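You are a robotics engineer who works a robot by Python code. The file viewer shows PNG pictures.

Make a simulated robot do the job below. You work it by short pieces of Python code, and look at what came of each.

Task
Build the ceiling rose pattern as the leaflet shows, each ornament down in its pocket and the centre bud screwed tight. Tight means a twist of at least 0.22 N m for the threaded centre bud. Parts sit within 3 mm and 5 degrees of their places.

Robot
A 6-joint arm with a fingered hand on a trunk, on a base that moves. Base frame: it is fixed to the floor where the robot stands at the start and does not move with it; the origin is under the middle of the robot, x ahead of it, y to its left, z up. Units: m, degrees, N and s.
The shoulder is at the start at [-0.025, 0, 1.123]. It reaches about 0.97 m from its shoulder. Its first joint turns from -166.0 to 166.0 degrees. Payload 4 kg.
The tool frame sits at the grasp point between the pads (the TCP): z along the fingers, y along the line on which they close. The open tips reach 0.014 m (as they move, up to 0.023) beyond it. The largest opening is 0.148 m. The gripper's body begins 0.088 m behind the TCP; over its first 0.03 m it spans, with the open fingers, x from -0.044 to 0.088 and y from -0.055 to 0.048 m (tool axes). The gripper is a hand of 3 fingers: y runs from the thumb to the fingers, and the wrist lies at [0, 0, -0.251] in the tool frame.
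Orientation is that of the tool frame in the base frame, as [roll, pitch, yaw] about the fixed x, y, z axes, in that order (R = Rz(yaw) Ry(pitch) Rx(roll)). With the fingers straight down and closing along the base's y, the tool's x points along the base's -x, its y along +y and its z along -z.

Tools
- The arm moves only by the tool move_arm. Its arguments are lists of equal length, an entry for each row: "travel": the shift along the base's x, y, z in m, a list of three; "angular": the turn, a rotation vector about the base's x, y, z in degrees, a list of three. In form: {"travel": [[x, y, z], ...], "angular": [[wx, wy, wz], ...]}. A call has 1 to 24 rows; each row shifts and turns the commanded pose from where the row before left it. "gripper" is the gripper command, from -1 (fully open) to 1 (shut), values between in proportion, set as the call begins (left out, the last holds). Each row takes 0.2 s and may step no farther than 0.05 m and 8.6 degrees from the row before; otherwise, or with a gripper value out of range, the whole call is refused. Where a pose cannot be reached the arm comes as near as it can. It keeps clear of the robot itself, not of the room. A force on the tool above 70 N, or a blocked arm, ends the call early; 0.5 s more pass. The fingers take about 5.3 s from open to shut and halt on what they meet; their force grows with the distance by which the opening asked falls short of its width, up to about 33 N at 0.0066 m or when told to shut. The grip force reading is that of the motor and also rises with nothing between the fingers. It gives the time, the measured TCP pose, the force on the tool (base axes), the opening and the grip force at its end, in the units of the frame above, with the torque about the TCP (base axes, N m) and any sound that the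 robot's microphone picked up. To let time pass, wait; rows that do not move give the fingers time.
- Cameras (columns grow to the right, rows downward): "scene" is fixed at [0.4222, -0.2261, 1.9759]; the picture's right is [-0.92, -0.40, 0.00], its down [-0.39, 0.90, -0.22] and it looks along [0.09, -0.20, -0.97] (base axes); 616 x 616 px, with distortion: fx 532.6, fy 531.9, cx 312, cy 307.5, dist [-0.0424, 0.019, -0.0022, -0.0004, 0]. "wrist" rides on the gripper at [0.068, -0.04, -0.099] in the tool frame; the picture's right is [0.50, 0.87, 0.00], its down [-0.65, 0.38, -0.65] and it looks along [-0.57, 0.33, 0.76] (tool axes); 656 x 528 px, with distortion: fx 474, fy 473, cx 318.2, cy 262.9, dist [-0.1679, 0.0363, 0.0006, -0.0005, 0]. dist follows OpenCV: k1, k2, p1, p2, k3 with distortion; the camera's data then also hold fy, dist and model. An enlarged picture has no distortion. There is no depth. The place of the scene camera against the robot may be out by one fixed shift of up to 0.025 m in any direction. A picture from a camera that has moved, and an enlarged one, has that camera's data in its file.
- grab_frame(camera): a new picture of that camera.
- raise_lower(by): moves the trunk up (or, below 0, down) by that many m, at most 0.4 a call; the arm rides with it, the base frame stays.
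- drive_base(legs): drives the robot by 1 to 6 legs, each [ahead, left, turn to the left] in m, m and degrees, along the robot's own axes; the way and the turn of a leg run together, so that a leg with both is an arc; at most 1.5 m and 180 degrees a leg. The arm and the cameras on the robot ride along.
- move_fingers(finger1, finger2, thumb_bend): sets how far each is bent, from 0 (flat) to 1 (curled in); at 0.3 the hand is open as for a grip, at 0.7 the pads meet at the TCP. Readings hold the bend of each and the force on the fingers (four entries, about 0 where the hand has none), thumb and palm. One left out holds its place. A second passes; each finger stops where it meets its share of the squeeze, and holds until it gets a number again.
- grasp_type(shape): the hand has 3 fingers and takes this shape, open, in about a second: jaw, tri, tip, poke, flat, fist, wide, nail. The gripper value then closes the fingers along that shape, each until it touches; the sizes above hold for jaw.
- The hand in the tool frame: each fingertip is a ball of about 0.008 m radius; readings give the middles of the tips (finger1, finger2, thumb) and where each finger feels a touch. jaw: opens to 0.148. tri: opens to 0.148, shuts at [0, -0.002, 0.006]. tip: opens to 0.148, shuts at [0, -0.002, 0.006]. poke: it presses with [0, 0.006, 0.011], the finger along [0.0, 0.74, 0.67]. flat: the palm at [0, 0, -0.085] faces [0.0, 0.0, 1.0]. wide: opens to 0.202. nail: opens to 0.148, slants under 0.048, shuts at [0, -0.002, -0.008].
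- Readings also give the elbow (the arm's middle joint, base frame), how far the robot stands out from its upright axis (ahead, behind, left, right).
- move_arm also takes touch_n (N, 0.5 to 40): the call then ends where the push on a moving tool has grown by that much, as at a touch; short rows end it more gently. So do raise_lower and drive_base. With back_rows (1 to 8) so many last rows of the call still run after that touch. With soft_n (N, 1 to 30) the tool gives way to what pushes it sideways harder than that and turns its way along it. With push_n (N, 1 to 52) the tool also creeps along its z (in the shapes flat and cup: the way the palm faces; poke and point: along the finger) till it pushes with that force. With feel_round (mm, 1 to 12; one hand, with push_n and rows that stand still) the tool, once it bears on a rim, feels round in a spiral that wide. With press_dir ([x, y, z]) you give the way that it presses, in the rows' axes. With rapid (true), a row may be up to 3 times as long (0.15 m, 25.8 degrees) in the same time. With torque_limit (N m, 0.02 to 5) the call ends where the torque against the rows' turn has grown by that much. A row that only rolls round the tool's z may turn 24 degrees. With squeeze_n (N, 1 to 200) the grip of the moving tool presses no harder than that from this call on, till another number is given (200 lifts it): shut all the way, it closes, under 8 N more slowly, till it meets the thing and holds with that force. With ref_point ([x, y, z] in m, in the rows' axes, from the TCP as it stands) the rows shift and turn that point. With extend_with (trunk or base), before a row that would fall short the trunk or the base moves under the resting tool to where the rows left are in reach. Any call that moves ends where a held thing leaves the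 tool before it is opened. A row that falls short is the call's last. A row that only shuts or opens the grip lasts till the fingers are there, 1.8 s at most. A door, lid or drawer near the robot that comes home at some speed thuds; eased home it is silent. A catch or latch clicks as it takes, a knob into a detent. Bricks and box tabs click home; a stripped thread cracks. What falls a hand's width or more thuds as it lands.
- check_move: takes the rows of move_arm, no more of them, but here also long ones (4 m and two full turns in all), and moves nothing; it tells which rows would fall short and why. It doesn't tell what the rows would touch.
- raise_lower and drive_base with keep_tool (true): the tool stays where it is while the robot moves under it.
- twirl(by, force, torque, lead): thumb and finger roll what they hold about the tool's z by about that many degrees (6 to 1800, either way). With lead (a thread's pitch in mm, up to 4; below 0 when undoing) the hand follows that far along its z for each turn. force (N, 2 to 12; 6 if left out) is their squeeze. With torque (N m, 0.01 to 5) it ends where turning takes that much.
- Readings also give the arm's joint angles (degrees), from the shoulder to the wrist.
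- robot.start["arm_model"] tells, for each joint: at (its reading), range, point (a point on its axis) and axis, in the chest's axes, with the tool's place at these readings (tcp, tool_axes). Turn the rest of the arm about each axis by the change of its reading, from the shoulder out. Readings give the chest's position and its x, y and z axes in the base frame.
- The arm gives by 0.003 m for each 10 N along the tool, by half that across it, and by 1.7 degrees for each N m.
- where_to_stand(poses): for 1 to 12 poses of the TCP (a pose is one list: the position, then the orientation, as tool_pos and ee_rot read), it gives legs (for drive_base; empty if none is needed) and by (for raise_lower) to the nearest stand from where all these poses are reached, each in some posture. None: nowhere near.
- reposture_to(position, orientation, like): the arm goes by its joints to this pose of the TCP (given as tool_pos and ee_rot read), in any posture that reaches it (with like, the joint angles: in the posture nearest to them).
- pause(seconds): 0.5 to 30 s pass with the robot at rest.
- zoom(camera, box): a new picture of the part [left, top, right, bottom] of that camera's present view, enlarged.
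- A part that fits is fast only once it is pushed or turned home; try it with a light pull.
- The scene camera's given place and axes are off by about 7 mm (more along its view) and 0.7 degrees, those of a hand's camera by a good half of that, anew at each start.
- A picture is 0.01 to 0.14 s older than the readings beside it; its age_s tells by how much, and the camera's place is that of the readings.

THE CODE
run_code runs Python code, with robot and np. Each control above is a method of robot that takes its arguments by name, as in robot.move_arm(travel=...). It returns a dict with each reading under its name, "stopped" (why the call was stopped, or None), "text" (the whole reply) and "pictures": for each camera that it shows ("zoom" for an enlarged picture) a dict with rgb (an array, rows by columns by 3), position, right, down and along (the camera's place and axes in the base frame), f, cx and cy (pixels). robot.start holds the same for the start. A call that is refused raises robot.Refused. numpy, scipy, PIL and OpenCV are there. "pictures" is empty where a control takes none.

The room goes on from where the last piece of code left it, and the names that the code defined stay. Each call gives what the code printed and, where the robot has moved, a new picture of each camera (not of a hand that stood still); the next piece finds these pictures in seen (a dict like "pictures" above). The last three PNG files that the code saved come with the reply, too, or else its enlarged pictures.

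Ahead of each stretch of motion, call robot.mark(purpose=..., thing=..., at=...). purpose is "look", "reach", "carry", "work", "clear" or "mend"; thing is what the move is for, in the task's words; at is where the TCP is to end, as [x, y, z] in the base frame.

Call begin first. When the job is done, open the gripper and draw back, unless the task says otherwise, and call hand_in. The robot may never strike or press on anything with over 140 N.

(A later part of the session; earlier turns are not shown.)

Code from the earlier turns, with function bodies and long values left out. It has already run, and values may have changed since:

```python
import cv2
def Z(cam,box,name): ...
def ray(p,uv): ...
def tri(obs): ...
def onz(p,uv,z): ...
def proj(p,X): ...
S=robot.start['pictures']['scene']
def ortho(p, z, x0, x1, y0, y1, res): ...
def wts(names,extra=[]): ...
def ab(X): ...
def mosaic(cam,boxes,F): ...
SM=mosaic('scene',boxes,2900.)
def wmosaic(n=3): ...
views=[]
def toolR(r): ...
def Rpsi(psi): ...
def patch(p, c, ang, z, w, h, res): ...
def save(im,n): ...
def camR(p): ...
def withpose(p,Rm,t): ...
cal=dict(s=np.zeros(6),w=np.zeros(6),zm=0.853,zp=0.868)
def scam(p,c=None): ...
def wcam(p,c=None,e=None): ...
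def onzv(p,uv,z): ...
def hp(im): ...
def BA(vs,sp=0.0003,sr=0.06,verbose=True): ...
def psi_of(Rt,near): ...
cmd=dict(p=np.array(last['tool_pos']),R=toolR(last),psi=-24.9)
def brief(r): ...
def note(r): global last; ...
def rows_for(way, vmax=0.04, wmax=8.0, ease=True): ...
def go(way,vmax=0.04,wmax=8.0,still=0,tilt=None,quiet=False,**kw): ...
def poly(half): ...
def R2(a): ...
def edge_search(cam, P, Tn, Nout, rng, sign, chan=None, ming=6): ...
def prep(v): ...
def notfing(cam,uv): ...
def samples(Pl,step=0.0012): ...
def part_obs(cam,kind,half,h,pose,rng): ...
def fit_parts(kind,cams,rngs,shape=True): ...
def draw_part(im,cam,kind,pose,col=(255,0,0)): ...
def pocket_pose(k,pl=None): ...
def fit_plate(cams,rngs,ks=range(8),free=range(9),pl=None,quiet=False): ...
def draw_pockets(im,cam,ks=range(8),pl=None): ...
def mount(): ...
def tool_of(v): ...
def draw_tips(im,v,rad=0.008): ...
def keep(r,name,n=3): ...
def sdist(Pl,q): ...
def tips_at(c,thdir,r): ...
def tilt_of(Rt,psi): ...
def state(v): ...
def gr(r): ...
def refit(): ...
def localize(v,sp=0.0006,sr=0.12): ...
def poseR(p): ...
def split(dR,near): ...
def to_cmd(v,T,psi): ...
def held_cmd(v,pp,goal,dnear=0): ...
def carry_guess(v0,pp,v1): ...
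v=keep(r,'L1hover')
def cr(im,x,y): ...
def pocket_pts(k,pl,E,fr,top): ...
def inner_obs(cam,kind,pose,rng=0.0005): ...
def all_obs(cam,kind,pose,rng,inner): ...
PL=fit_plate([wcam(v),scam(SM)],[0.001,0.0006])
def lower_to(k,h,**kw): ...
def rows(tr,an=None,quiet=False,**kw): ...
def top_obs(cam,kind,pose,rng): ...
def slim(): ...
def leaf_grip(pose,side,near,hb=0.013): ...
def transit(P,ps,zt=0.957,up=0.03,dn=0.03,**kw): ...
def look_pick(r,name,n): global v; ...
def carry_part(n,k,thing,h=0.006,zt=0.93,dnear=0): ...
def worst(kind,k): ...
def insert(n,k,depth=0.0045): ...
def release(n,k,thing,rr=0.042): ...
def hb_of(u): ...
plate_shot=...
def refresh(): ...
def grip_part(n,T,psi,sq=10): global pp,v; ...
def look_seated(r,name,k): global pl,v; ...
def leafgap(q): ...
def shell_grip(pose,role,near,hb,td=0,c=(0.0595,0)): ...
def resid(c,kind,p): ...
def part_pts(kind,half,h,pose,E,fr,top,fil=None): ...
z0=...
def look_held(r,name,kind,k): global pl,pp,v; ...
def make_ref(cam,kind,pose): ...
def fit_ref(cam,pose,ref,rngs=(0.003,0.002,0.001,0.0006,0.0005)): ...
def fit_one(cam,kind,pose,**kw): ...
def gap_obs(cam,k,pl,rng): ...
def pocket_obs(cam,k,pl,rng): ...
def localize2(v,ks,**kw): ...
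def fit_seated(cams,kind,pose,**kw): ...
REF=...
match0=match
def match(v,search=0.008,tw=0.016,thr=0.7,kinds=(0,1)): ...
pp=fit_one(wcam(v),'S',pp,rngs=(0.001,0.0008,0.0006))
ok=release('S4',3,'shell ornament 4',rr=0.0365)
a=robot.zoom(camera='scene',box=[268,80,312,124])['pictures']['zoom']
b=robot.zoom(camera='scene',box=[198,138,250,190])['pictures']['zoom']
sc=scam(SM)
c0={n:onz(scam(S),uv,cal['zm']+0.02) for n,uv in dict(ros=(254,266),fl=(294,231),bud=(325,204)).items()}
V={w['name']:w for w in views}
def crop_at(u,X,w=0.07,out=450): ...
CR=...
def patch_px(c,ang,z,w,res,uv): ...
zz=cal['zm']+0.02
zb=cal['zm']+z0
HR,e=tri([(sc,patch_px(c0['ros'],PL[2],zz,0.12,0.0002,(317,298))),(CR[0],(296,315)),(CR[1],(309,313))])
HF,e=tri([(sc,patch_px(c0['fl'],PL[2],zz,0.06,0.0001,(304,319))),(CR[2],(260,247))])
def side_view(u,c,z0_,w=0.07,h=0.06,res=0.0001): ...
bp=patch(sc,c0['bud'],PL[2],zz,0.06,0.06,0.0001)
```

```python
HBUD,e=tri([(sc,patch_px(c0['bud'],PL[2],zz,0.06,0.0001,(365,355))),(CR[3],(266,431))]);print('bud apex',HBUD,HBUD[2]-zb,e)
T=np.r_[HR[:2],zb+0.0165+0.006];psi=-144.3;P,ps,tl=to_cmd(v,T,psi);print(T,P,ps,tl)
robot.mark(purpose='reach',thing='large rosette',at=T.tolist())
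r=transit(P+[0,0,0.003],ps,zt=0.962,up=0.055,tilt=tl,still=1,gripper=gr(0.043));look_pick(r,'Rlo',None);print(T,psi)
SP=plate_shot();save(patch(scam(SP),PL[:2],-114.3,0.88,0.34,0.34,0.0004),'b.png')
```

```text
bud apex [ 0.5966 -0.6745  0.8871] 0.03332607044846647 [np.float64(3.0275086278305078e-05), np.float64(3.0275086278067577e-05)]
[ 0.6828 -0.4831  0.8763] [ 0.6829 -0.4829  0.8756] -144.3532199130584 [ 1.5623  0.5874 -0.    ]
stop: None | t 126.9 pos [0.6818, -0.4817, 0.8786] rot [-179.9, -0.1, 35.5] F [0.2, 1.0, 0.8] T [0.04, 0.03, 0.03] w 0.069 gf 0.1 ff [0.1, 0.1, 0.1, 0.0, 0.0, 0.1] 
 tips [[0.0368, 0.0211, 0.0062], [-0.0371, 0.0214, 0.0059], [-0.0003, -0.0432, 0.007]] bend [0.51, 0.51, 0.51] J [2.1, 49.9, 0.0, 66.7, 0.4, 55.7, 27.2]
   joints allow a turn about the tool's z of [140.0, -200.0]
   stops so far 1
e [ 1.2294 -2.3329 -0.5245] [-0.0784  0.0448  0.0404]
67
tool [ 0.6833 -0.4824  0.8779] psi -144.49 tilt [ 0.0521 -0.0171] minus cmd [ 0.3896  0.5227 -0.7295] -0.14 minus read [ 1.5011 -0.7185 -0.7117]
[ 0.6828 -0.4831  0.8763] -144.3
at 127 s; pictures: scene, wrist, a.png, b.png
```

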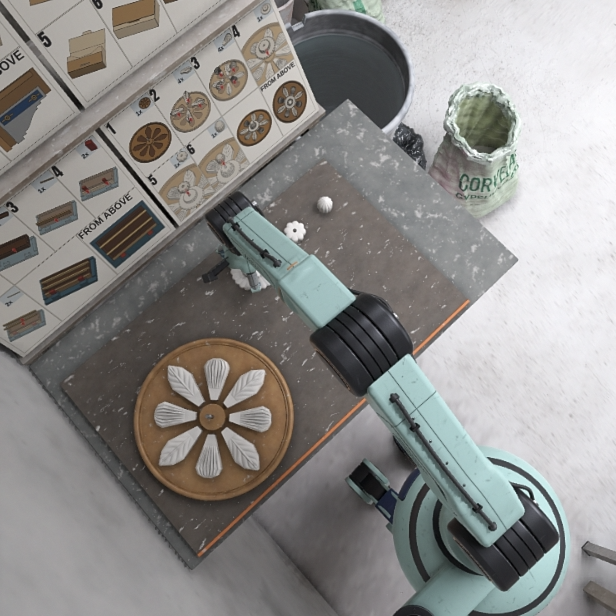

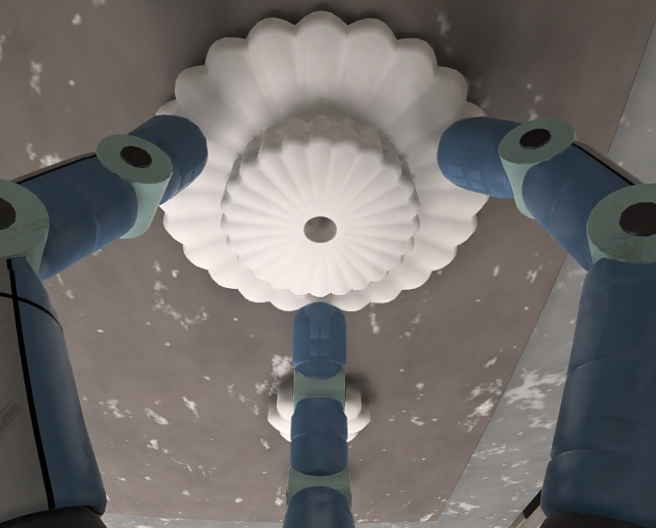

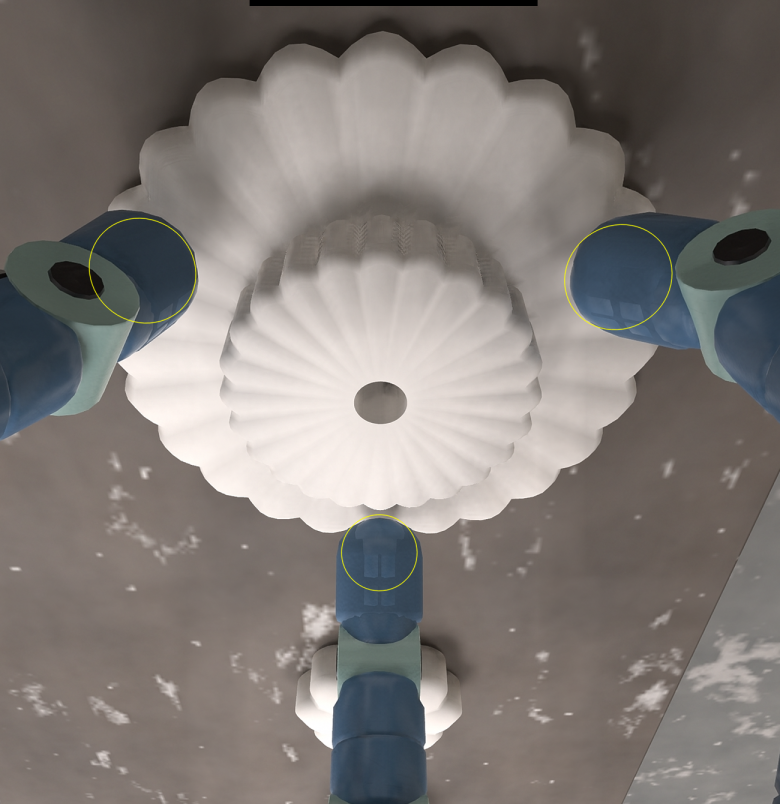

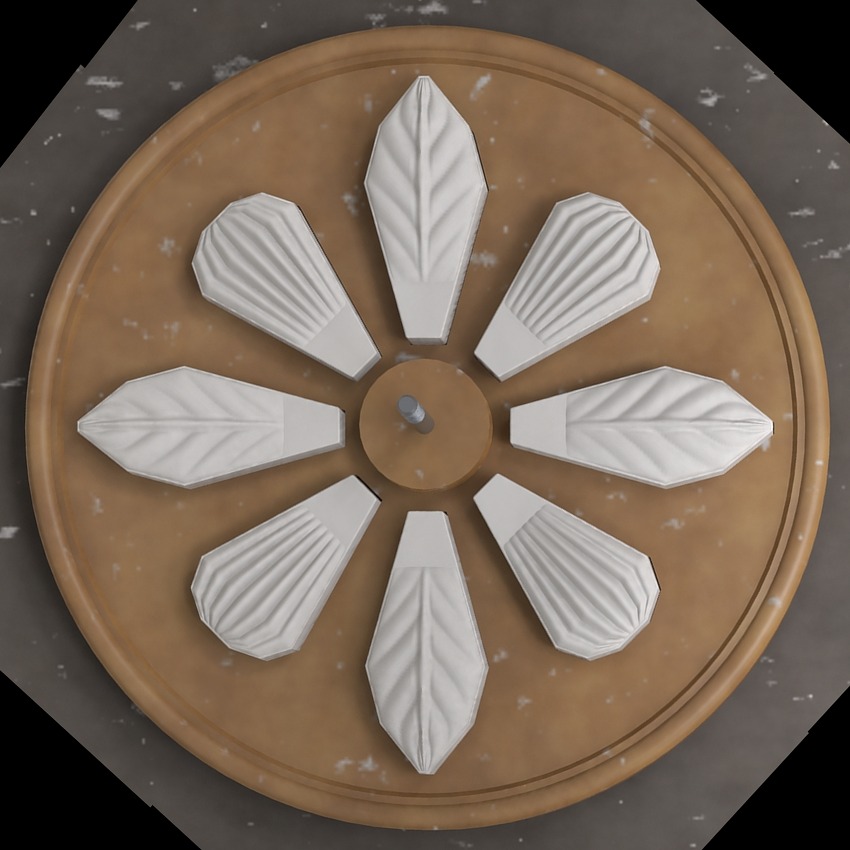

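```python
def round_ref(cam,pose,rings):
    Xs=[];Ts=[];Ns=[]
    for (rad,rng,zn,zf,sign,n) in rings:
        th=np.linspace(0,2*np.pi,n,endpoint=False);N=np.c_[np.cos(th),np.sin(th),0*th];Tn=np.c_[-np.sin(th),np.cos(th),0*th]
        P=pose[:3]+N*rad;c=(N*(cam['position']-P)).sum(1);z=np.where(c>0,zn,zf);P[:,2]+=z
        uv,nn,ok,ppm=edge_search(cam,P,Tn,N,rng,sign,ming=4);X=onzv(cam,uv,pose[2]+z)
        t=np.roll(X,-1,0)-np.roll(X,1,0);L=np.linalg.norm(t,axis=1);t/=L[:,None]
        bend=np.linalg.norm(np.roll(X,-1,0)+np.roll(X,1,0)-2*X,axis=1)
        ok&=np.roll(ok,1)&np.roll(ok,-1)&(L<4*2*np.pi*rad/n)&(bend<0.00035)&notfing(cam,uv)
        Xs.append(X[ok]-pose[:3]);Ts.append(t[ok]);Ns.append(np.c_[t[ok,1],-t[ok,0],0*t[ok,0]]*-sign);print('ring',ok.sum(),'centre',(X[ok]-pose[:3]).mean(0)*1e3,'r',np.linalg.norm((X[ok]-pose[:3])[:,:2],axis=1).mean())
    return np.vstack(Xs),np.vstack(Ts),np.vstack(Ns)
def show_ref(name='a.png',rod=False):
    im=v['rgb'].copy();c=wcam(v)
    for q in proj(c,poseR(pp).apply(REF[0])+pp[:3]): cv2.circle(im,(int(q[0]*16),int(q[1]*16)),20,(255,0,0),-1,cv2.LINE_AA,4)
    if rod:
        th=np.linspace(0,2*np.pi,40)
        for z,rr in((ZROD,0.003),(ZROD-0.001,0.004)):
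            uv=proj(c,np.c_[PL[0]+rr*np.cos(th),PL[1]+rr*np.sin(th),0*th+z]);cv2.polylines(im,[np.round(uv*16).astype(np.int32)],True,(0,255,255),1,cv2.LINE_AA,4)
        draw_pockets(im,c)
    save(cv2.resize(im[60:1400,350:1650],None,fx=.7,fy=.7,interpolation=cv2.INTER_AREA),name)
ZROD=PL[3]+0.061
pp=np.r_[HR[:2],zb,0,0,0]
REF=round_ref(wcam(v),pp,[(0.0045,0.0012,0.0217,0.0217,1,80)]);pp[:2]+=REF[0].mean(0)[:2]
REF=round_ref(wcam(v),pp,[(0.0045,0.0012,0.0217,0.0217,1,80),(0.0505,0.0035,0.0005,0.004,-1,480)])
def grip_round(name,T,psi,sq=10):
    global v,pp
    P,ps,tl=to_cmd(v,T,psi);r=go([(P,ps)],gripper=1,squeeze_n=sq,still=4)
    v=keep(r,name+'grip');match(v,0.005);localize(v,0.001,0.1);state(v)
    p0=pp.copy();pp=fit_one(wcam(v),None,pp);print('moved',(pp-p0)[:3]*1e3,pp[3]-p0[3]);show_ref();return r
r=grip_round('R',T,psi)
```

```text
ring 80 centre [ 0.0625  0.0723 21.7   ] r 0.004553305413178554
ring 80 centre [ 0.0306  0.0306 21.7   ] r 0.004554437522182667
ring 334 centre [ 0.9064 -0.1531  2.7111] r 0.051557950874419126
stop: None | t 128.1 pos [0.6823, -0.4836, 0.8764] rot [-179.9, -0.1, 35.5] F [0.2, 0.8, 0.3] T [0.03, 0.0, 0.01] w 0.0515 gf 10.4 ff [7.6, 7.1, 0.0, 0.0, 7.5, 0.0] 
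 tips [[0.0293, 0.0168, 0.0057], [-0.0299, 0.0165, 0.0051], [-0.0005, -0.0323, 0.0053]] bend [0.56, 0.56, 0.57] J [2.2, 50.0, 0.0, 66.7, 0.5, 55.6, 27.1]
   mean force [0.04, 0.01, 0.2]
   touch [[0.0242, 0.0153, 0.0062], [-0.0242, 0.0153, 0.0052], [-0.0007, -0.0267, 0.0055]]
   joints allow a turn about the tool's z of [140.0, -200.0]
   stops so far 1
e [ 0.4104 -0.5092  0.7654] [-0.1069 -0.0464  0.0205]
tool [ 0.6827 -0.4837  0.8767] psi -144.51 tilt [ 0.0731 -0.0053] minus cmd [ 0.3073 -0.0863 -0.3431] -0.35 minus read [ 0.4029 -0.1149  0.2856]
ref fit 381 med 0.006 [ 0.6836 -0.4845  0.8539  0.4626] tilt [-0.0371  0.0834] sd [0.0079 0.0105 0.0185] 0.01534890471196746 [0.0198 0.0176]
moved [ 0.7036 -1.4462  0.0969] 0.46258362613284515
at 128 s; pictures: scene, wrist, a.png
```

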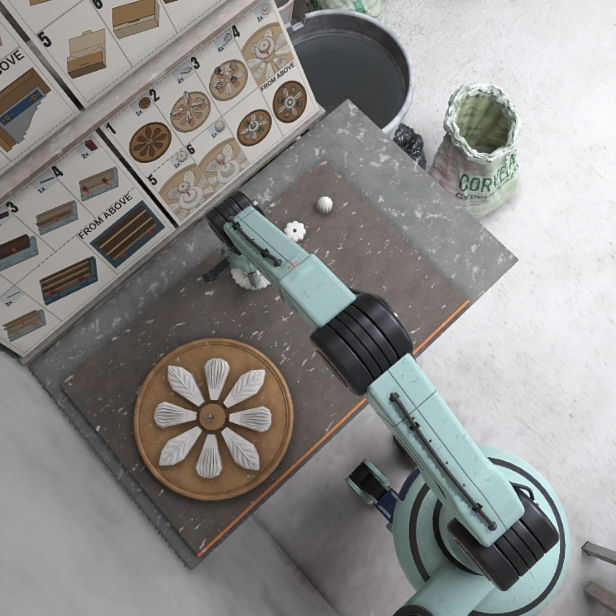

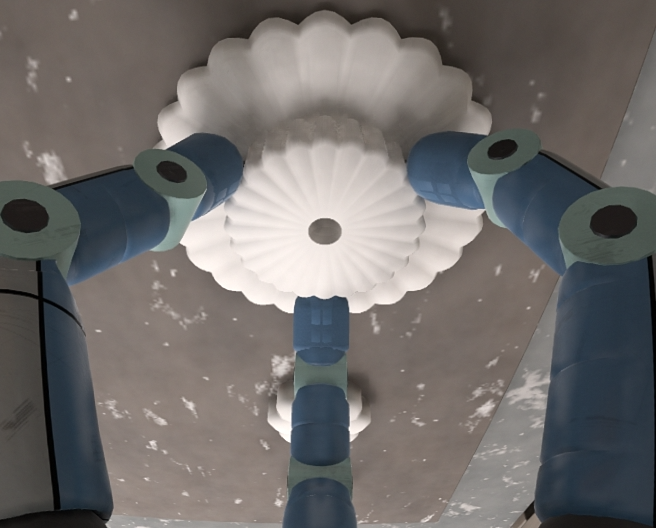

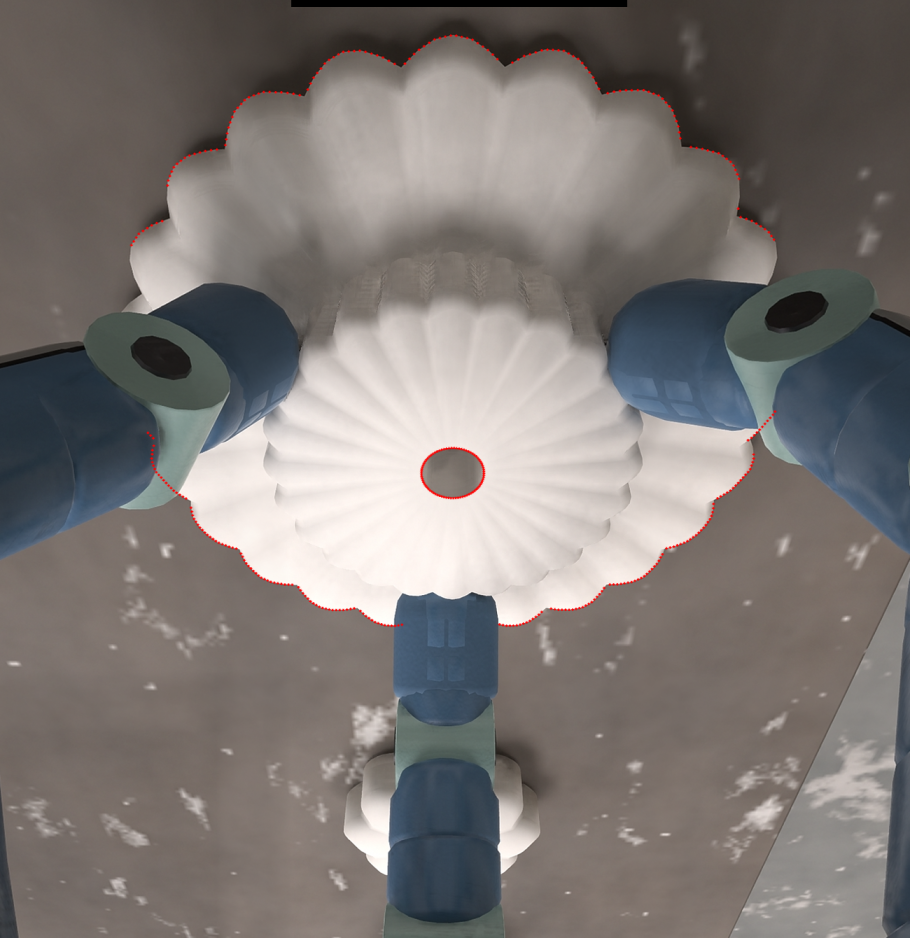

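```python
save(np.hstack([side_view(V[n],PL[:2],PL[3]+0.017,w=0.02) for n in('L1hover','L4hover','L3hover')]),'b.png')
def look_round(r,name):
    global v,pp
    v0=v;v=keep(r,name);n=match(v,0.005,thr=0.75);localize(v,0.001,0.1);localize2(v,None);state(v)
    pp=fit_one(wcam(v),None,carry_guess(v0,pp,v))
    print(n,'matches; OFF mm',(pp[:2]-PL[:2])*1e3,'above rod %.2f'%((pp[2]-ZROD)*1e3),'above plate %.2f'%((pp[2]-PL[3])*1e3),'yaw %.2f'%pp[3],'tilt',np.degrees(pp[4:]));show_ref(rod=True);slim()
P,ps,tl=held_cmd(v,pp,np.r_[PL[:2],ZROD+0.005,0,0,0]);print(P,ps,tl)
robot.mark(purpose='carry',thing='large rosette',at=(P-[0,0,0.0545]).tolist())
r=transit(P,ps,zt=P[2]+0.012,up=0.035,dn=0.008,tilt=tl,still=2);look_round(r,'Rhover')
```

```text
elev 27.86536571343978
elev 27.975912500818556
elev 28.487287235075243
[ 0.6241 -0.1599  0.9596] -144.62430065589427 [ 0.0364 -0.0837  0.    ]
stop: None | t 131.8 pos [0.6229, -0.1598, 0.9594] rot [-179.9, 0.0, 35.5] F [0.8, 0.4, -1.7] T [0.02, -0.01, -0.02] w 0.0509 gf 10.1 ff [8.4, 8.2, 0.1, 0.1, 8.5, 0.0] 
 tips [[0.0293, 0.0168, 0.0057], [-0.0293, 0.0169, 0.0054], [-0.0005, -0.0323, 0.0053]] bend [0.56, 0.56, 0.57] J [-29.2, 26.1, 0.0, 100.0, -5.0, 47.3, 61.9]
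   mean force [-0.33, -0.2, -0.91]
   touch [[0.0246, 0.0154, 0.0064], [-0.0236, 0.0159, 0.0046], [-0.0017, -0.0268, 0.0059]]
   joints allow a turn about the tool's z of [110.0, -230.0]
   stops so far 1
e [-0.2588  0.0182  0.3475] [-0.0458  0.0387 -0.0794]
e2 [-0.2525  0.0164  0.3464] [-0.0457  0.0394 -0.0804] edges 7 med 0.015 speckle med 0.024
tool [ 0.6237 -0.1601  0.9593] psi -144.53 tilt [0.0604 0.0125] minus cmd [-0.3544 -0.1757 -0.268 ] 0.10 minus read [ 0.8485 -0.2631 -0.075 ]
ref fit 268 med 0.006 [ 0.6247 -0.1611  0.9366  0.4414] tilt [-0.1515  0.0771] sd [0.0105 0.0156 0.0241] 0.02114750517905848 [0.0214 0.02  ]
129 matches; OFF mm [-0.5702 -0.3728] above rod 5.13 above plate 66.13 yaw 0.44 tilt [-0.1515  0.0771]
at 132 s; pictures: scene, wrist, b.png, a.png
```

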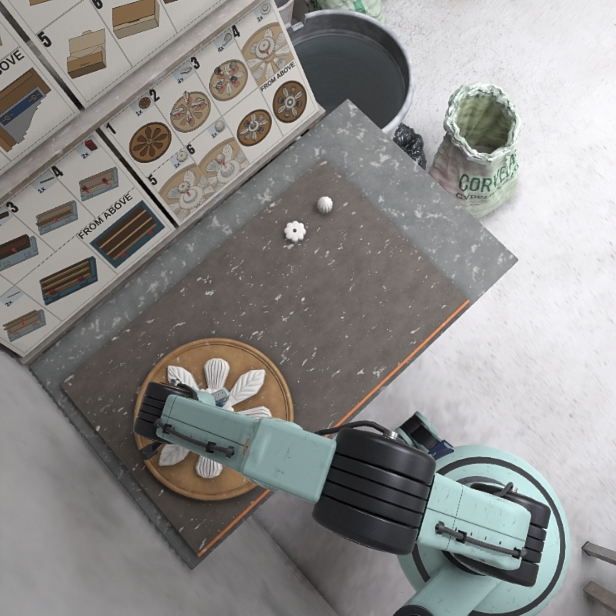

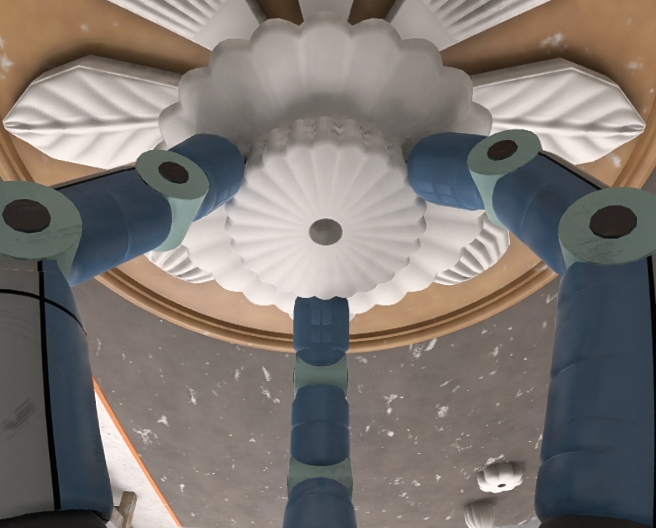

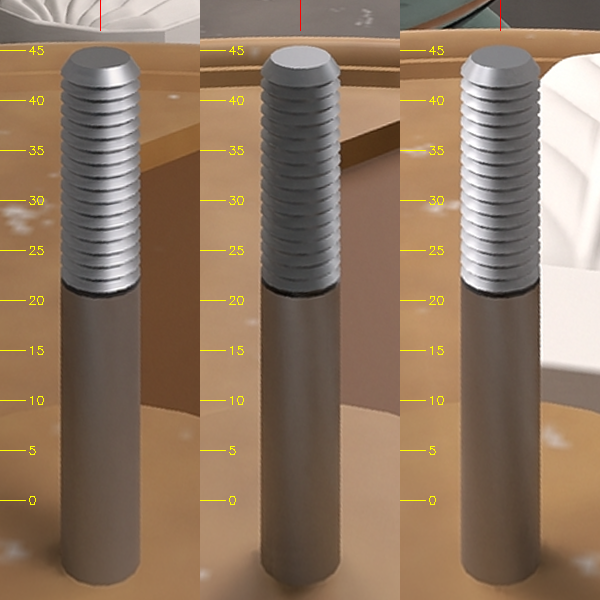

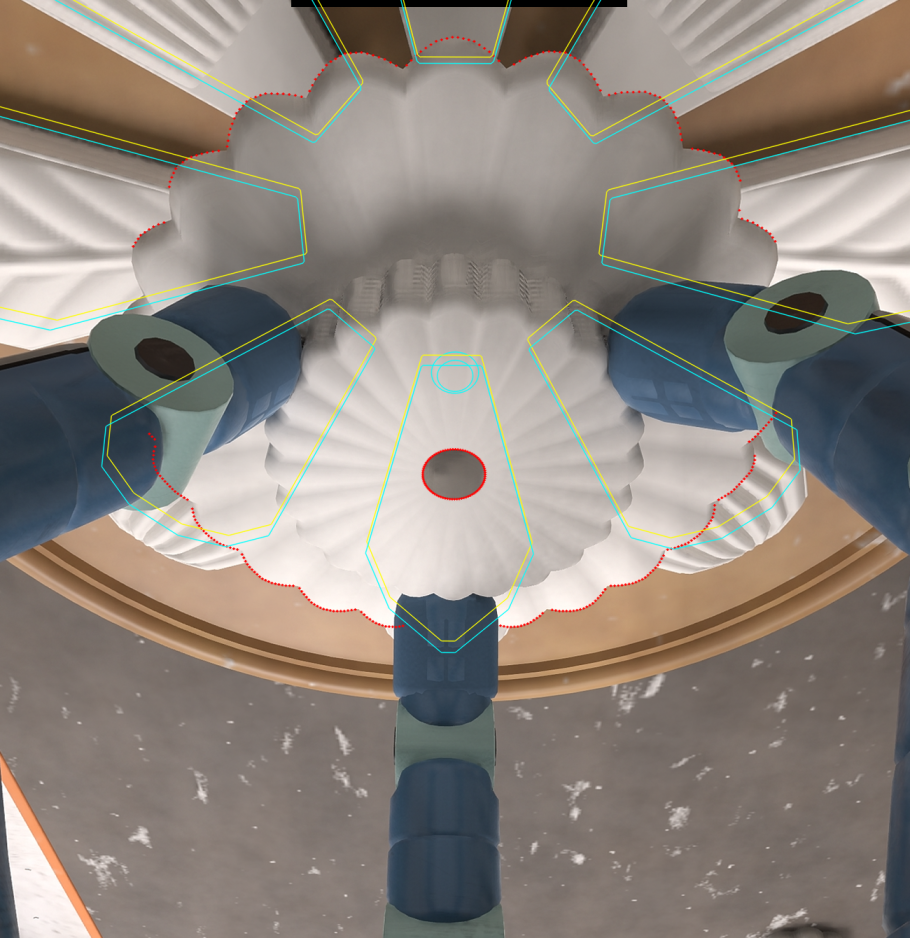

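```python
def slide(zgoal,extra=0.001,tn=4):
    d=PL[:2]-pp[:2];h=pp[2]-ZROD;tot=pp[2]-zgoal+extra
    tr=[[d[0],d[1],-(h-0.002)],[0,0,-0.0012],[0,0,-0.0012],[0,0,-0.0015],[0,0,-0.002]]
    rest=tot+sum(t[2] for t in tr)-0.004;m=int(np.ceil(rest/0.0045))
    tr+=[[0,0,-rest/m]]*m+[[0,0,-0.0017],[0,0,-0.0013],[0,0,-0.001]]
    return rows(tr,touch_n=tn)
r=slide(PL[3]+0.0112);look_round(r,'Rin')
```

```text
stop: stopped in row 11: the force on the tool changed by as much as was asked; the commanded pose now lies on the row's line, as far along as the tool got | t 134.5 pos [0.6249, -0.1583, 0.933] rot [-179.9, 0.0, 35.5] F [0.4, 0.0, 0.5] T [-0.05, -0.02, -0.03] w 0.0511 gf 9.3 ff [9.5, 8.7, 0.1, 0.2, 9.1, 0.0] 
 tips [[0.0293, 0.0168, 0.0057], [-0.03, 0.0172, 0.004], [-0.0005, -0.0323, 0.0053]] bend [0.56, 0.56, 0.57] J [-29.1, 28.8, 0.0, 100.5, -5.3, 44.1, 62.2]
   touch [[0.0235, 0.0155, 0.006], [-0.0243, 0.0159, 0.0046], [-0.0007, -0.0267, 0.0061]]
   joints allow a turn about the tool's z of [110.0, -230.0]
   stops so far 1
   stopped in row 11 the force on the tool changed by as much as was asked; the commanded pose now lies on the row's line, as far along as the tool got
e [-0.4407 -1.3515 -0.7837] [-0.0832 -0.0153  0.0324]
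e2 [-0.4647 -1.3399 -0.7773] [-0.0833 -0.0182  0.0373] edges 17 med 0.008 speckle med 0.025
tool [ 0.6249 -0.159   0.9327] psi -144.51 tilt [0.0654 0.0138] minus cmd [ 0.0022 -0.6927 -0.3269] -0.01 minus read [ 0.0022 -0.6927 -0.3269]
ref fit 298 med 0.007 [ 0.6258 -0.1602  0.9102  0.2917] tilt [-0.2452 -0.0574] sd [0.0094 0.0138 0.0219] 0.0197585141047347 [0.0214 0.0195]
81 matches; OFF mm [0.4784 0.4913] above rod -21.23 above plate 39.77 yaw 0.29 tilt [-0.2452 -0.0574]
at 135 s; pictures: scene, wrist, a.png
```

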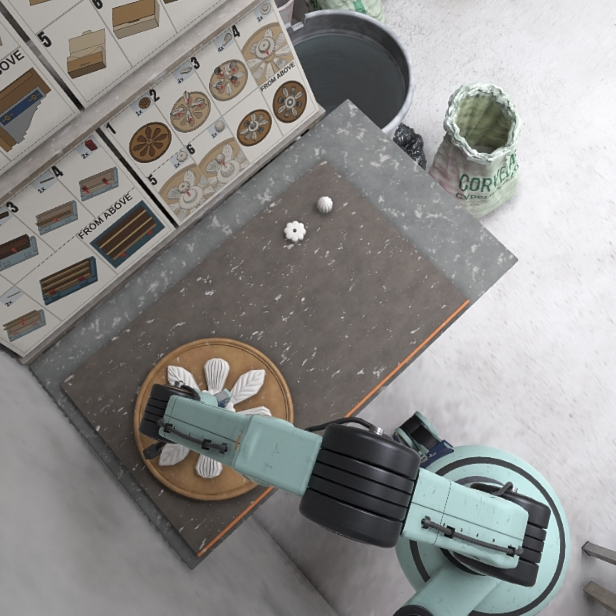

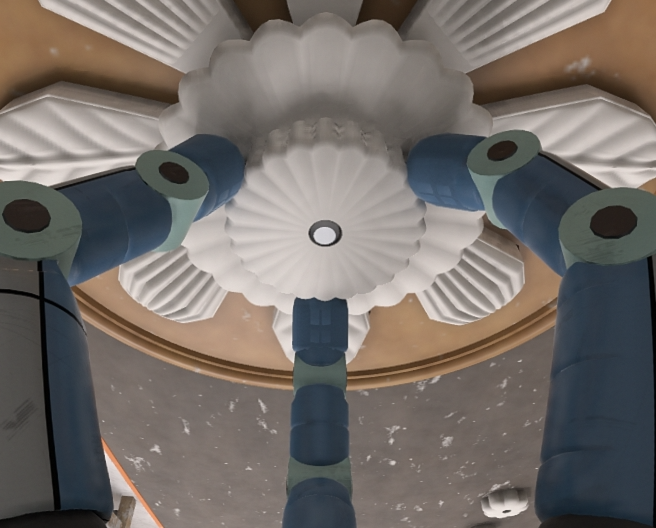

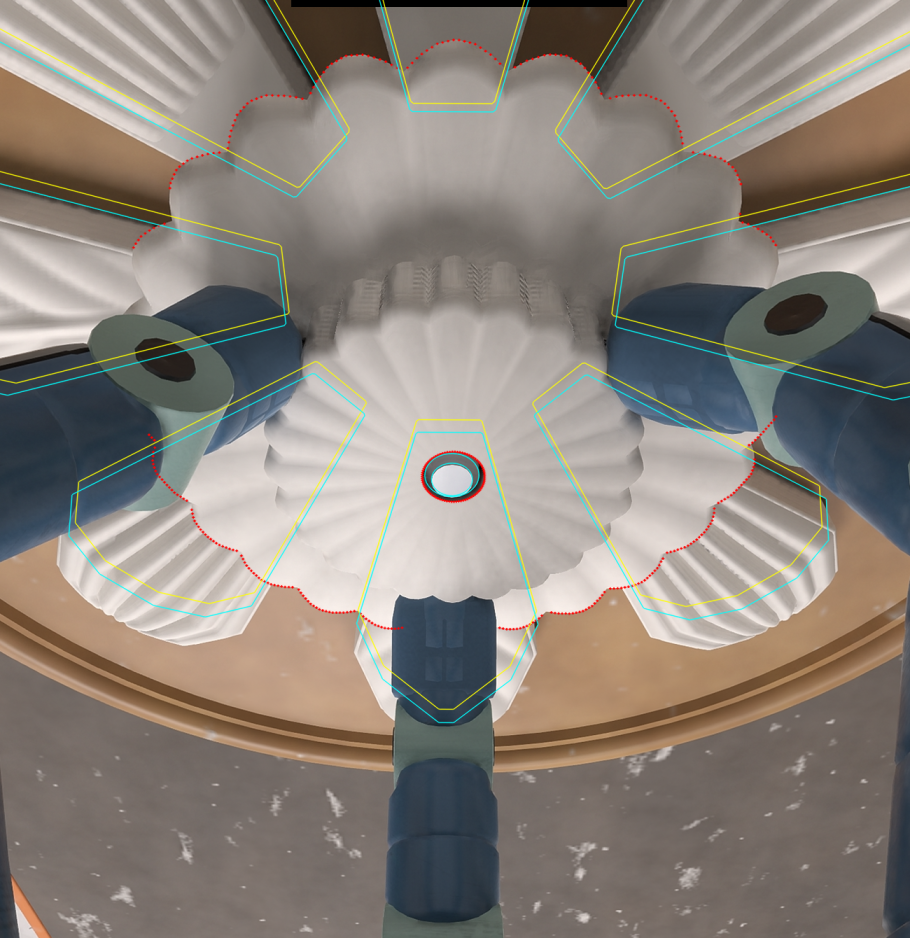

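```python
def slide2(zgoal,k=1.3,extra=0.001,tn=6):
    d=(PL[:2]-pp[:2])*k;tot=pp[2]-zgoal+extra
    rest=tot-0.005;m=max(1,int(np.ceil(rest/0.004)))
    return rows([[d[0],d[1],-0.001]]+[[0,0,-rest/m]]*m+[[0,0,-0.0017],[0,0,-0.0013],[0,0,-0.001]],touch_n=tn)
r=slide2(PL[3]+0.0112);look_round(r,'Rin2')
```

```text
stop: None | t 137.2 pos [0.6236, -0.1598, 0.9034] rot [-179.9, -0.1, 35.5] F [-0.2, 0.1, 2.1] T [0.0, 0.05, -0.01] w 0.0512 gf 10.0 ff [9.5, 8.9, 0.1, 0.0, 8.9, 0.1] 
 tips [[0.0293, 0.0168, 0.0057], [-0.03, 0.0172, 0.004], [-0.0005, -0.0323, 0.0053]] bend [0.56, 0.56, 0.57] J [-28.7, 31.5, 0.0, 101.2, -5.5, 40.6, 62.2]
   touch [[0.0237, 0.0151, 0.0062], [-0.0251, 0.0158, 0.0049], [-0.001, -0.0265, 0.0063]]
   joints allow a turn about the tool's z of [110.0, -230.0]
   stops so far 1
e [-0.3539 -0.5047 -0.994 ] [ 0.0088  0.0365 -0.0981]
e2 [-0.3744 -0.4882 -0.9948] [ 0.0067  0.0343 -0.0935] edges 36 med 0.013 speckle med 0.027
tool [ 0.6244 -0.1602  0.9045] psi -144.52 tilt [ 0.1154 -0.0204] minus cmd [ 0.1029 -1.2489  1.0913] -0.02 minus read [ 0.781  -0.3876  1.1223]
ref fit 292 med 0.011 [ 0.6252 -0.1614  0.8823  0.2525] tilt [-0.0166  0.004 ] sd [0.0099 0.0143 0.0303] 0.01738463370472786 [0.0309 0.0225]
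50 matches; OFF mm [-0.0542 -0.6397] above rod -49.16 above plate 11.84 yaw 0.25 tilt [-0.0166  0.004 ]
at 137 s; pictures: scene, wrist, a.png
```

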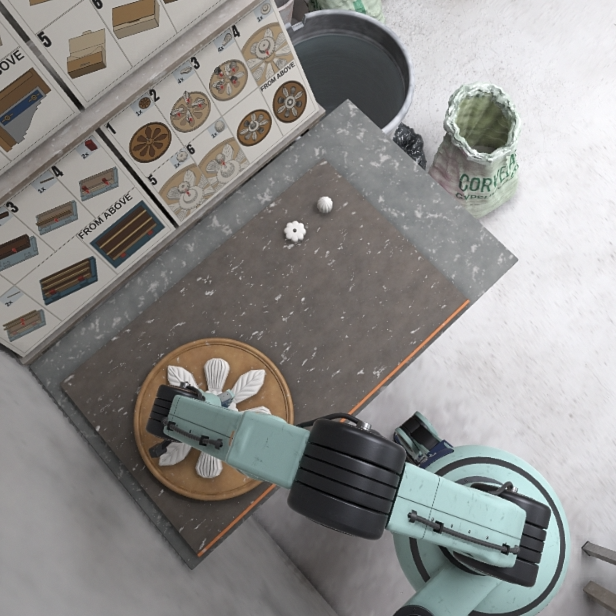

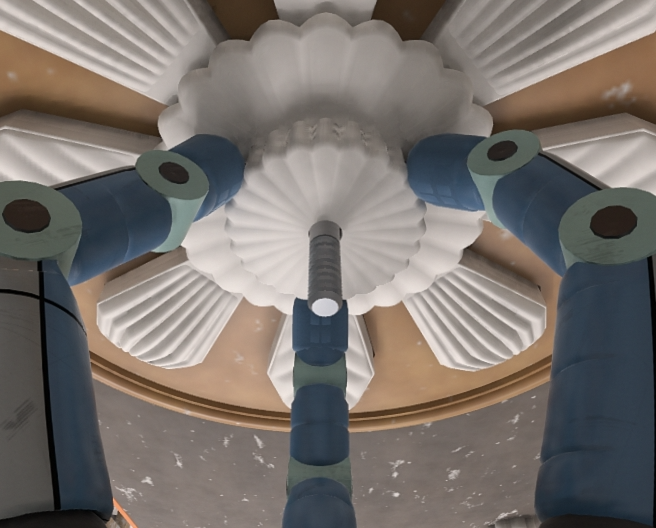

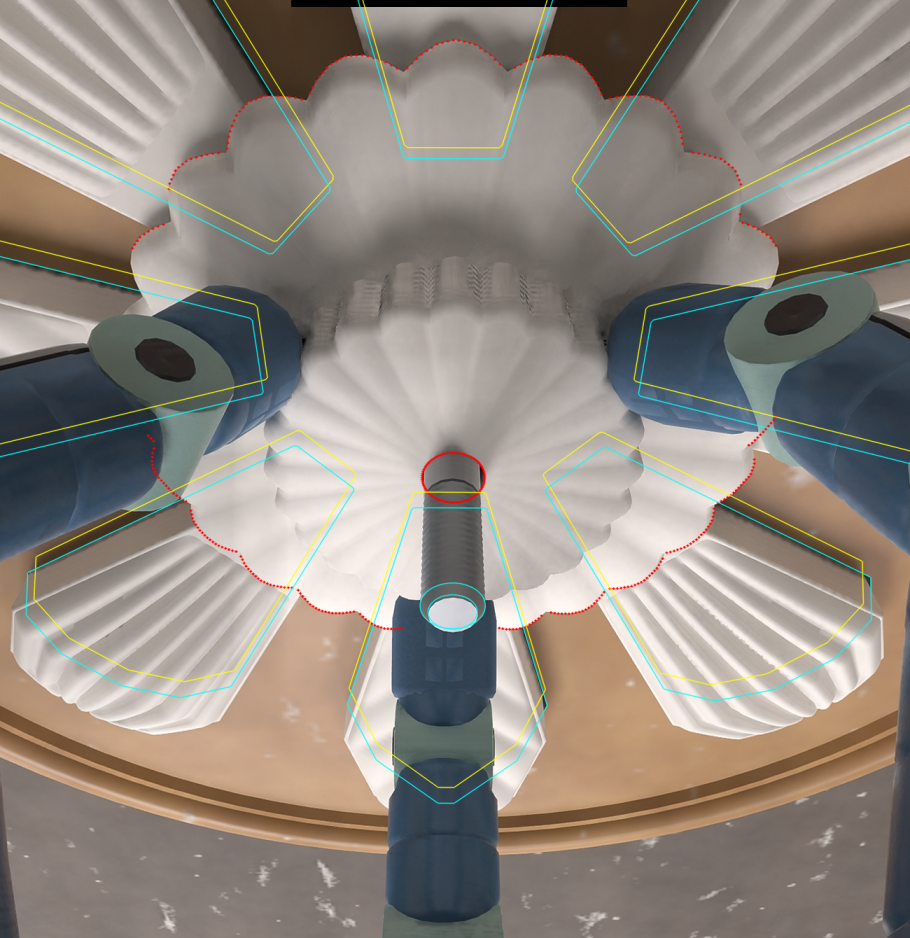

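```python
robot.mark(purpose='clear',thing='large rosette',at=(cmd['p']+[0,0,0.05]).tolist())
r=rows([[0,0,0],[0,0,0],[0,0,0.0005],[0,0,0.002]],gripper=gr(0.040));look_round(r,'Rrel');REF_R=REF;pp_R=pp.copy()
if abs(pp[2]-PL[3]-0.0117)<0.001:
    T=np.r_[HF[:2],zb+0.0148];psi=-144.3;P,ps,tl=to_cmd(v,T,psi);print(T,P,ps,tl)
    robot.mark(purpose='reach',thing='small flower',at=T.tolist())
    r=transit(P+[0,0,0.003],ps,zt=0.96,up=0.04,tilt=tl,still=1);look_pick(r,'Flo',None);print(T,psi)
    pp=np.r_[HF[:2],zb,0,0,0]
    REF=round_ref(wcam(v),pp,[(0.0045,0.0012,0.0135,0.0135,1,80)]);pp[:2]+=REF[0].mean(0)[:2]
    REF=round_ref(wcam(v),pp,[(0.0045,0.0012,0.0135,0.0135,1,80),(0.0225,0.0035,0.0005,0.0105,-1,300)]);show_ref()
```

```text
stop: None | t 139.0 pos [0.6251, -0.1602, 0.9049] rot [-179.9, -0.1, 35.5] F [-0.3, -0.6, 0.7] T [0.0, 0.02, -0.01] w 0.0648 gf 0.0 ff [0.0, 0.1, 0.0, 0.0, 0.0, 0.1] 
 tips [[0.036, 0.0195, 0.0064], [-0.035, 0.0197, 0.0056], [0.0003, -0.04, 0.0058]] bend [0.53, 0.53, 0.52] J [-28.7, 31.4, 0.0, 101.3, -5.5, 40.7, 62.2]
   joints allow a turn about the tool's z of [110.0, -230.0]
   stops so far 1
e [-1.2174 -0.5114  0.965 ] [ 0.0837  0.0316 -0.039 ]
e2 [-1.242  -0.4919  0.9686] [ 0.0822  0.0284 -0.0335] edges 35 med 0.010 speckle med 0.024
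tool [ 0.6243 -0.1603  0.9058] psi -144.51 tilt [ 0.0929 -0.0302] minus cmd [ 0.0641 -1.3975 -0.1213] -0.01 minus read [-0.7578 -0.1362  0.9097]
ref fit 311 med 0.011 [ 0.6252 -0.1614  0.8823  0.2542] tilt [0.0056 0.0057] sd [0.0097 0.0128 0.0264] 0.01707718999506053 [0.0278 0.0214]
59 matches; OFF mm [-0.0586 -0.6658] above rod -49.21 above plate 11.79 yaw 0.25 tilt [0.0056 0.0057]
[ 0.6337 -0.5924  0.8686] [ 0.6336 -0.5911  0.8687] -144.28553544894268 [-0.093   0.0299 -0.    ]
stop: None | t 143.4 pos [0.6335, -0.591, 0.8705] rot [-179.9, 0.0, 35.5] F [-0.5, -0.4, -0.7] T [0.01, 0.01, -0.01] w 0.0648 gf 0.0 ff [0.1, 0.0, 0.0, 0.0, 0.0, 0.0] 
 tips [[0.036, 0.0195, 0.0064], [-0.035, 0.0197, 0.0056], [0.0003, -0.04, 0.0058]] bend [0.53, 0.53, 0.52] J [12.7, 53.6, 0.0, 60.7, 2.1, 58.4, 15.9]
   joints allow a turn about the tool's z of [150.0, -180.0]
   stops so far 1
e [ 0.1097 -1.0924 -1.1854] [-0.0092 -0.0839 -0.0088]
53
tool [ 0.6333 -0.5921  0.8706] psi -144.50 tilt [0.1229 0.0433] minus cmd [-0.3659 -1.0637 -1.1291] -0.22 minus read [-0.246  -1.115   0.0914]
[ 0.6337 -0.5924  0.8686] -144.3
ring 80 centre [-0.084 -0.068 13.5  ] r 0.004557247138023754
ring 80 centre [-0.0423 -0.0284 13.5   ] r 0.004558984215712446
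ring 276 centre [-0.0781 -0.4455  6.6957] r 0.022446572404483493
at 143 s; pictures: scene, wrist, a.png
```

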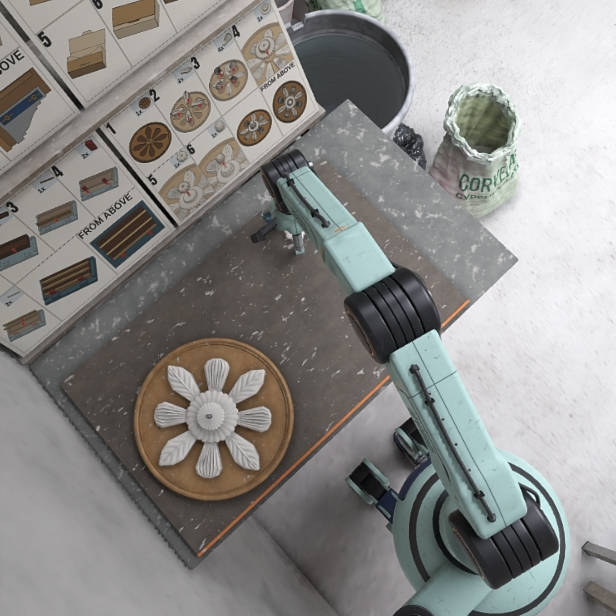

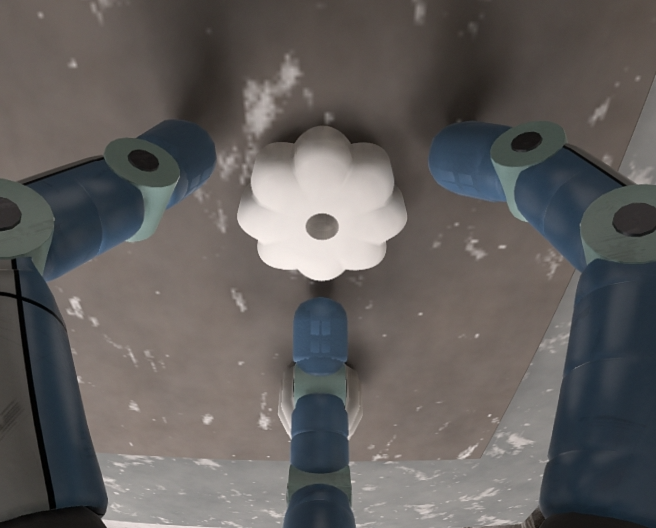

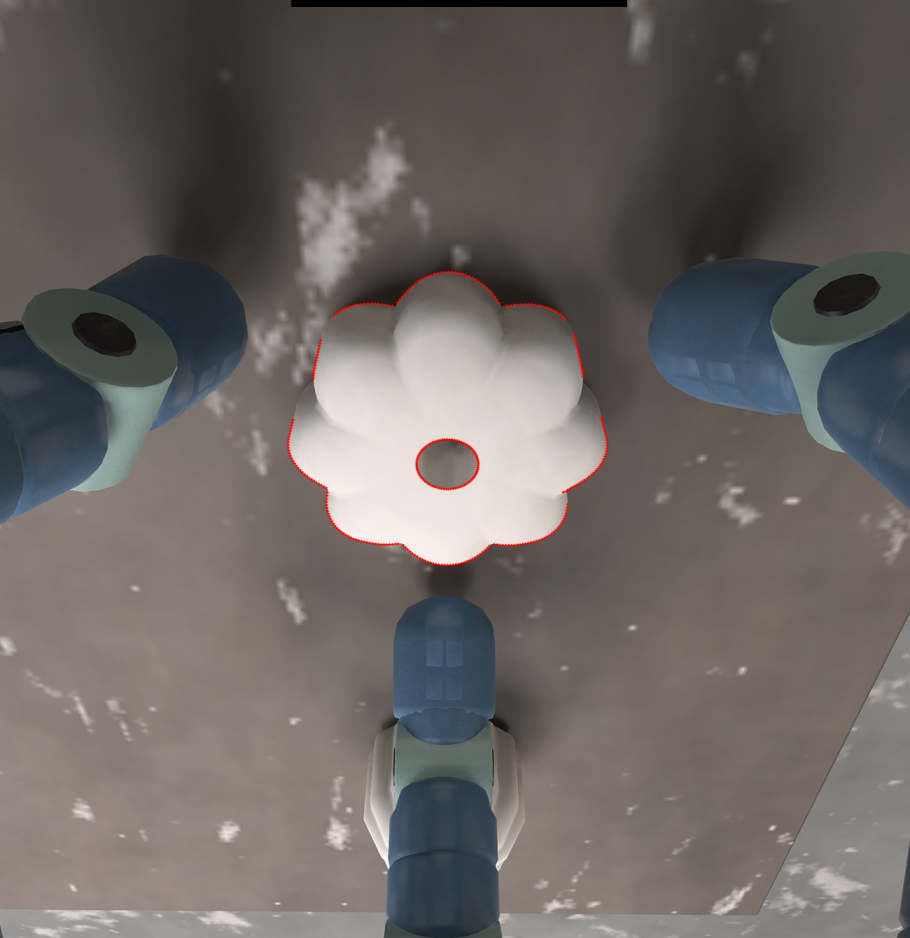

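```python
r=grip_round('F',T+[-0.0005,0.0005,0],psi);show_ref('b.png')
ff=r['finger forces']
if min(ff[0],ff[1],ff[4])>2 and np.abs(np.degrees(pp[4:])).max()<3:
    P,ps,tl=held_cmd(v,pp,np.r_[PL[:2],ZROD+0.005,0,0,0]);print(P,ps,tl)
    robot.mark(purpose='carry',thing='small flower',at=(P-[0,0,0.0325]).tolist())
    r=transit(P,ps,zt=P[2]+0.012,up=0.035,dn=0.008,tilt=tl,still=2);vg,pg=v,pp.copy();look_round(r,'Fhover');print(carry_guess(vg,pg,v))
```

```text
stop: None | t 144.9 pos [0.6328, -0.5921, 0.8697] rot [-179.9, -0.1, 35.5] F [-0.1, -0.5, -1.0] T [-0.03, 0.03, 0.03] w 0.0433 gf 10.3 ff [6.4, 6.7, 0.0, 0.0, 6.1, 0.0] 
 tips [[0.0255, 0.014, 0.0047], [-0.0258, 0.0154, 0.0044], [-0.0005, -0.0277, 0.0047]] bend [0.59, 0.58, 0.59] J [12.7, 53.7, 0.0, 60.8, 2.1, 58.1, 15.9]
   mean force [-0.03, 0.13, -0.18]
   touch [[0.0189, 0.0135, 0.0051], [-0.0208, 0.0135, 0.0053], [0.0003, -0.0218, 0.0051]]
   joints allow a turn about the tool's z of [150.0, -180.0]
   stops so far 1
e [-0.6284 -0.0386  0.0431] [ 0.0642 -0.0074  0.0114]
tool [ 0.6332 -0.5923  0.8689] psi -144.51 tilt [0.0807 0.0093] minus cmd [-0.3823 -1.3653 -0.8128] -0.42 minus read [ 0.3676 -0.1504 -0.7845]
ref fit 288 med 0.007 [ 0.6339 -0.5933  0.8544 -0.4842] tilt [-0.0491 -0.1586] sd [0.0171 0.0314 0.038 ] 0.058030898377950106 [0.0755 0.0707]
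moved [ 0.316  -0.7983  0.5585] -0.48424019976820487
[ 0.625  -0.1583  0.9518] -143.5968558026983 [0.0478 0.1591 0.    ]
stop: None | t 149.3 pos [0.6234, -0.1574, 0.9524] rot [-179.9, 0.2, 36.1] F [-0.4, -0.1, -0.6] T [0.04, -0.04, 0.0] w 0.0427 gf 9.8 ff [8.0, 8.4, 0.0, 0.0, 7.8, 0.0] 
 tips [[0.0255, 0.014, 0.0047], [-0.0255, 0.0146, 0.0052], [-0.0005, -0.0277, 0.0047]] bend [0.59, 0.59, 0.59] J [-29.3, 26.9, 0.0, 100.1, -5.1, 46.5, 61.6]
   mean force [0.08, 0.46, -0.26]
   touch [[0.0195, 0.0118, 0.0051], [-0.0205, 0.0133, 0.005], [-0.0013, -0.022, 0.0051]]
   joints allow a turn about the tool's z of [110.0, -230.0]
   stops so far 1
e [ 0.0288 -0.351   0.416 ] [-0.0154 -0.0076 -0.0386]
e2 [ 0.0143 -0.3463  0.4192] [-0.0153 -0.0091 -0.0362] edges 11 med 0.022 speckle med 0.029
tool [ 0.6234 -0.1581  0.9514] psi -143.97 tilt [0.0359 0.1537] minus cmd [-1.565   0.194  -0.3849] -0.37 minus read [-0.014  -0.7253 -0.9502]
ref fit 156 med 0.008 [ 0.6241 -0.1592  0.9368  0.3975] tilt [0.2815 0.3269] sd [0.0463 0.1015 0.1156] 0.09470717818707276 [0.112  0.0834]
113 matches; OFF mm [-1.2315  1.5404] above rod 5.31 above plate 66.31 yaw 0.40 tilt [0.2815 0.3269]
[ 0.6241 -0.1592  0.9369  0.049  -0.0016 -0.0003]
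at 149 s; pictures: scene, wrist, b.png, a.png
```

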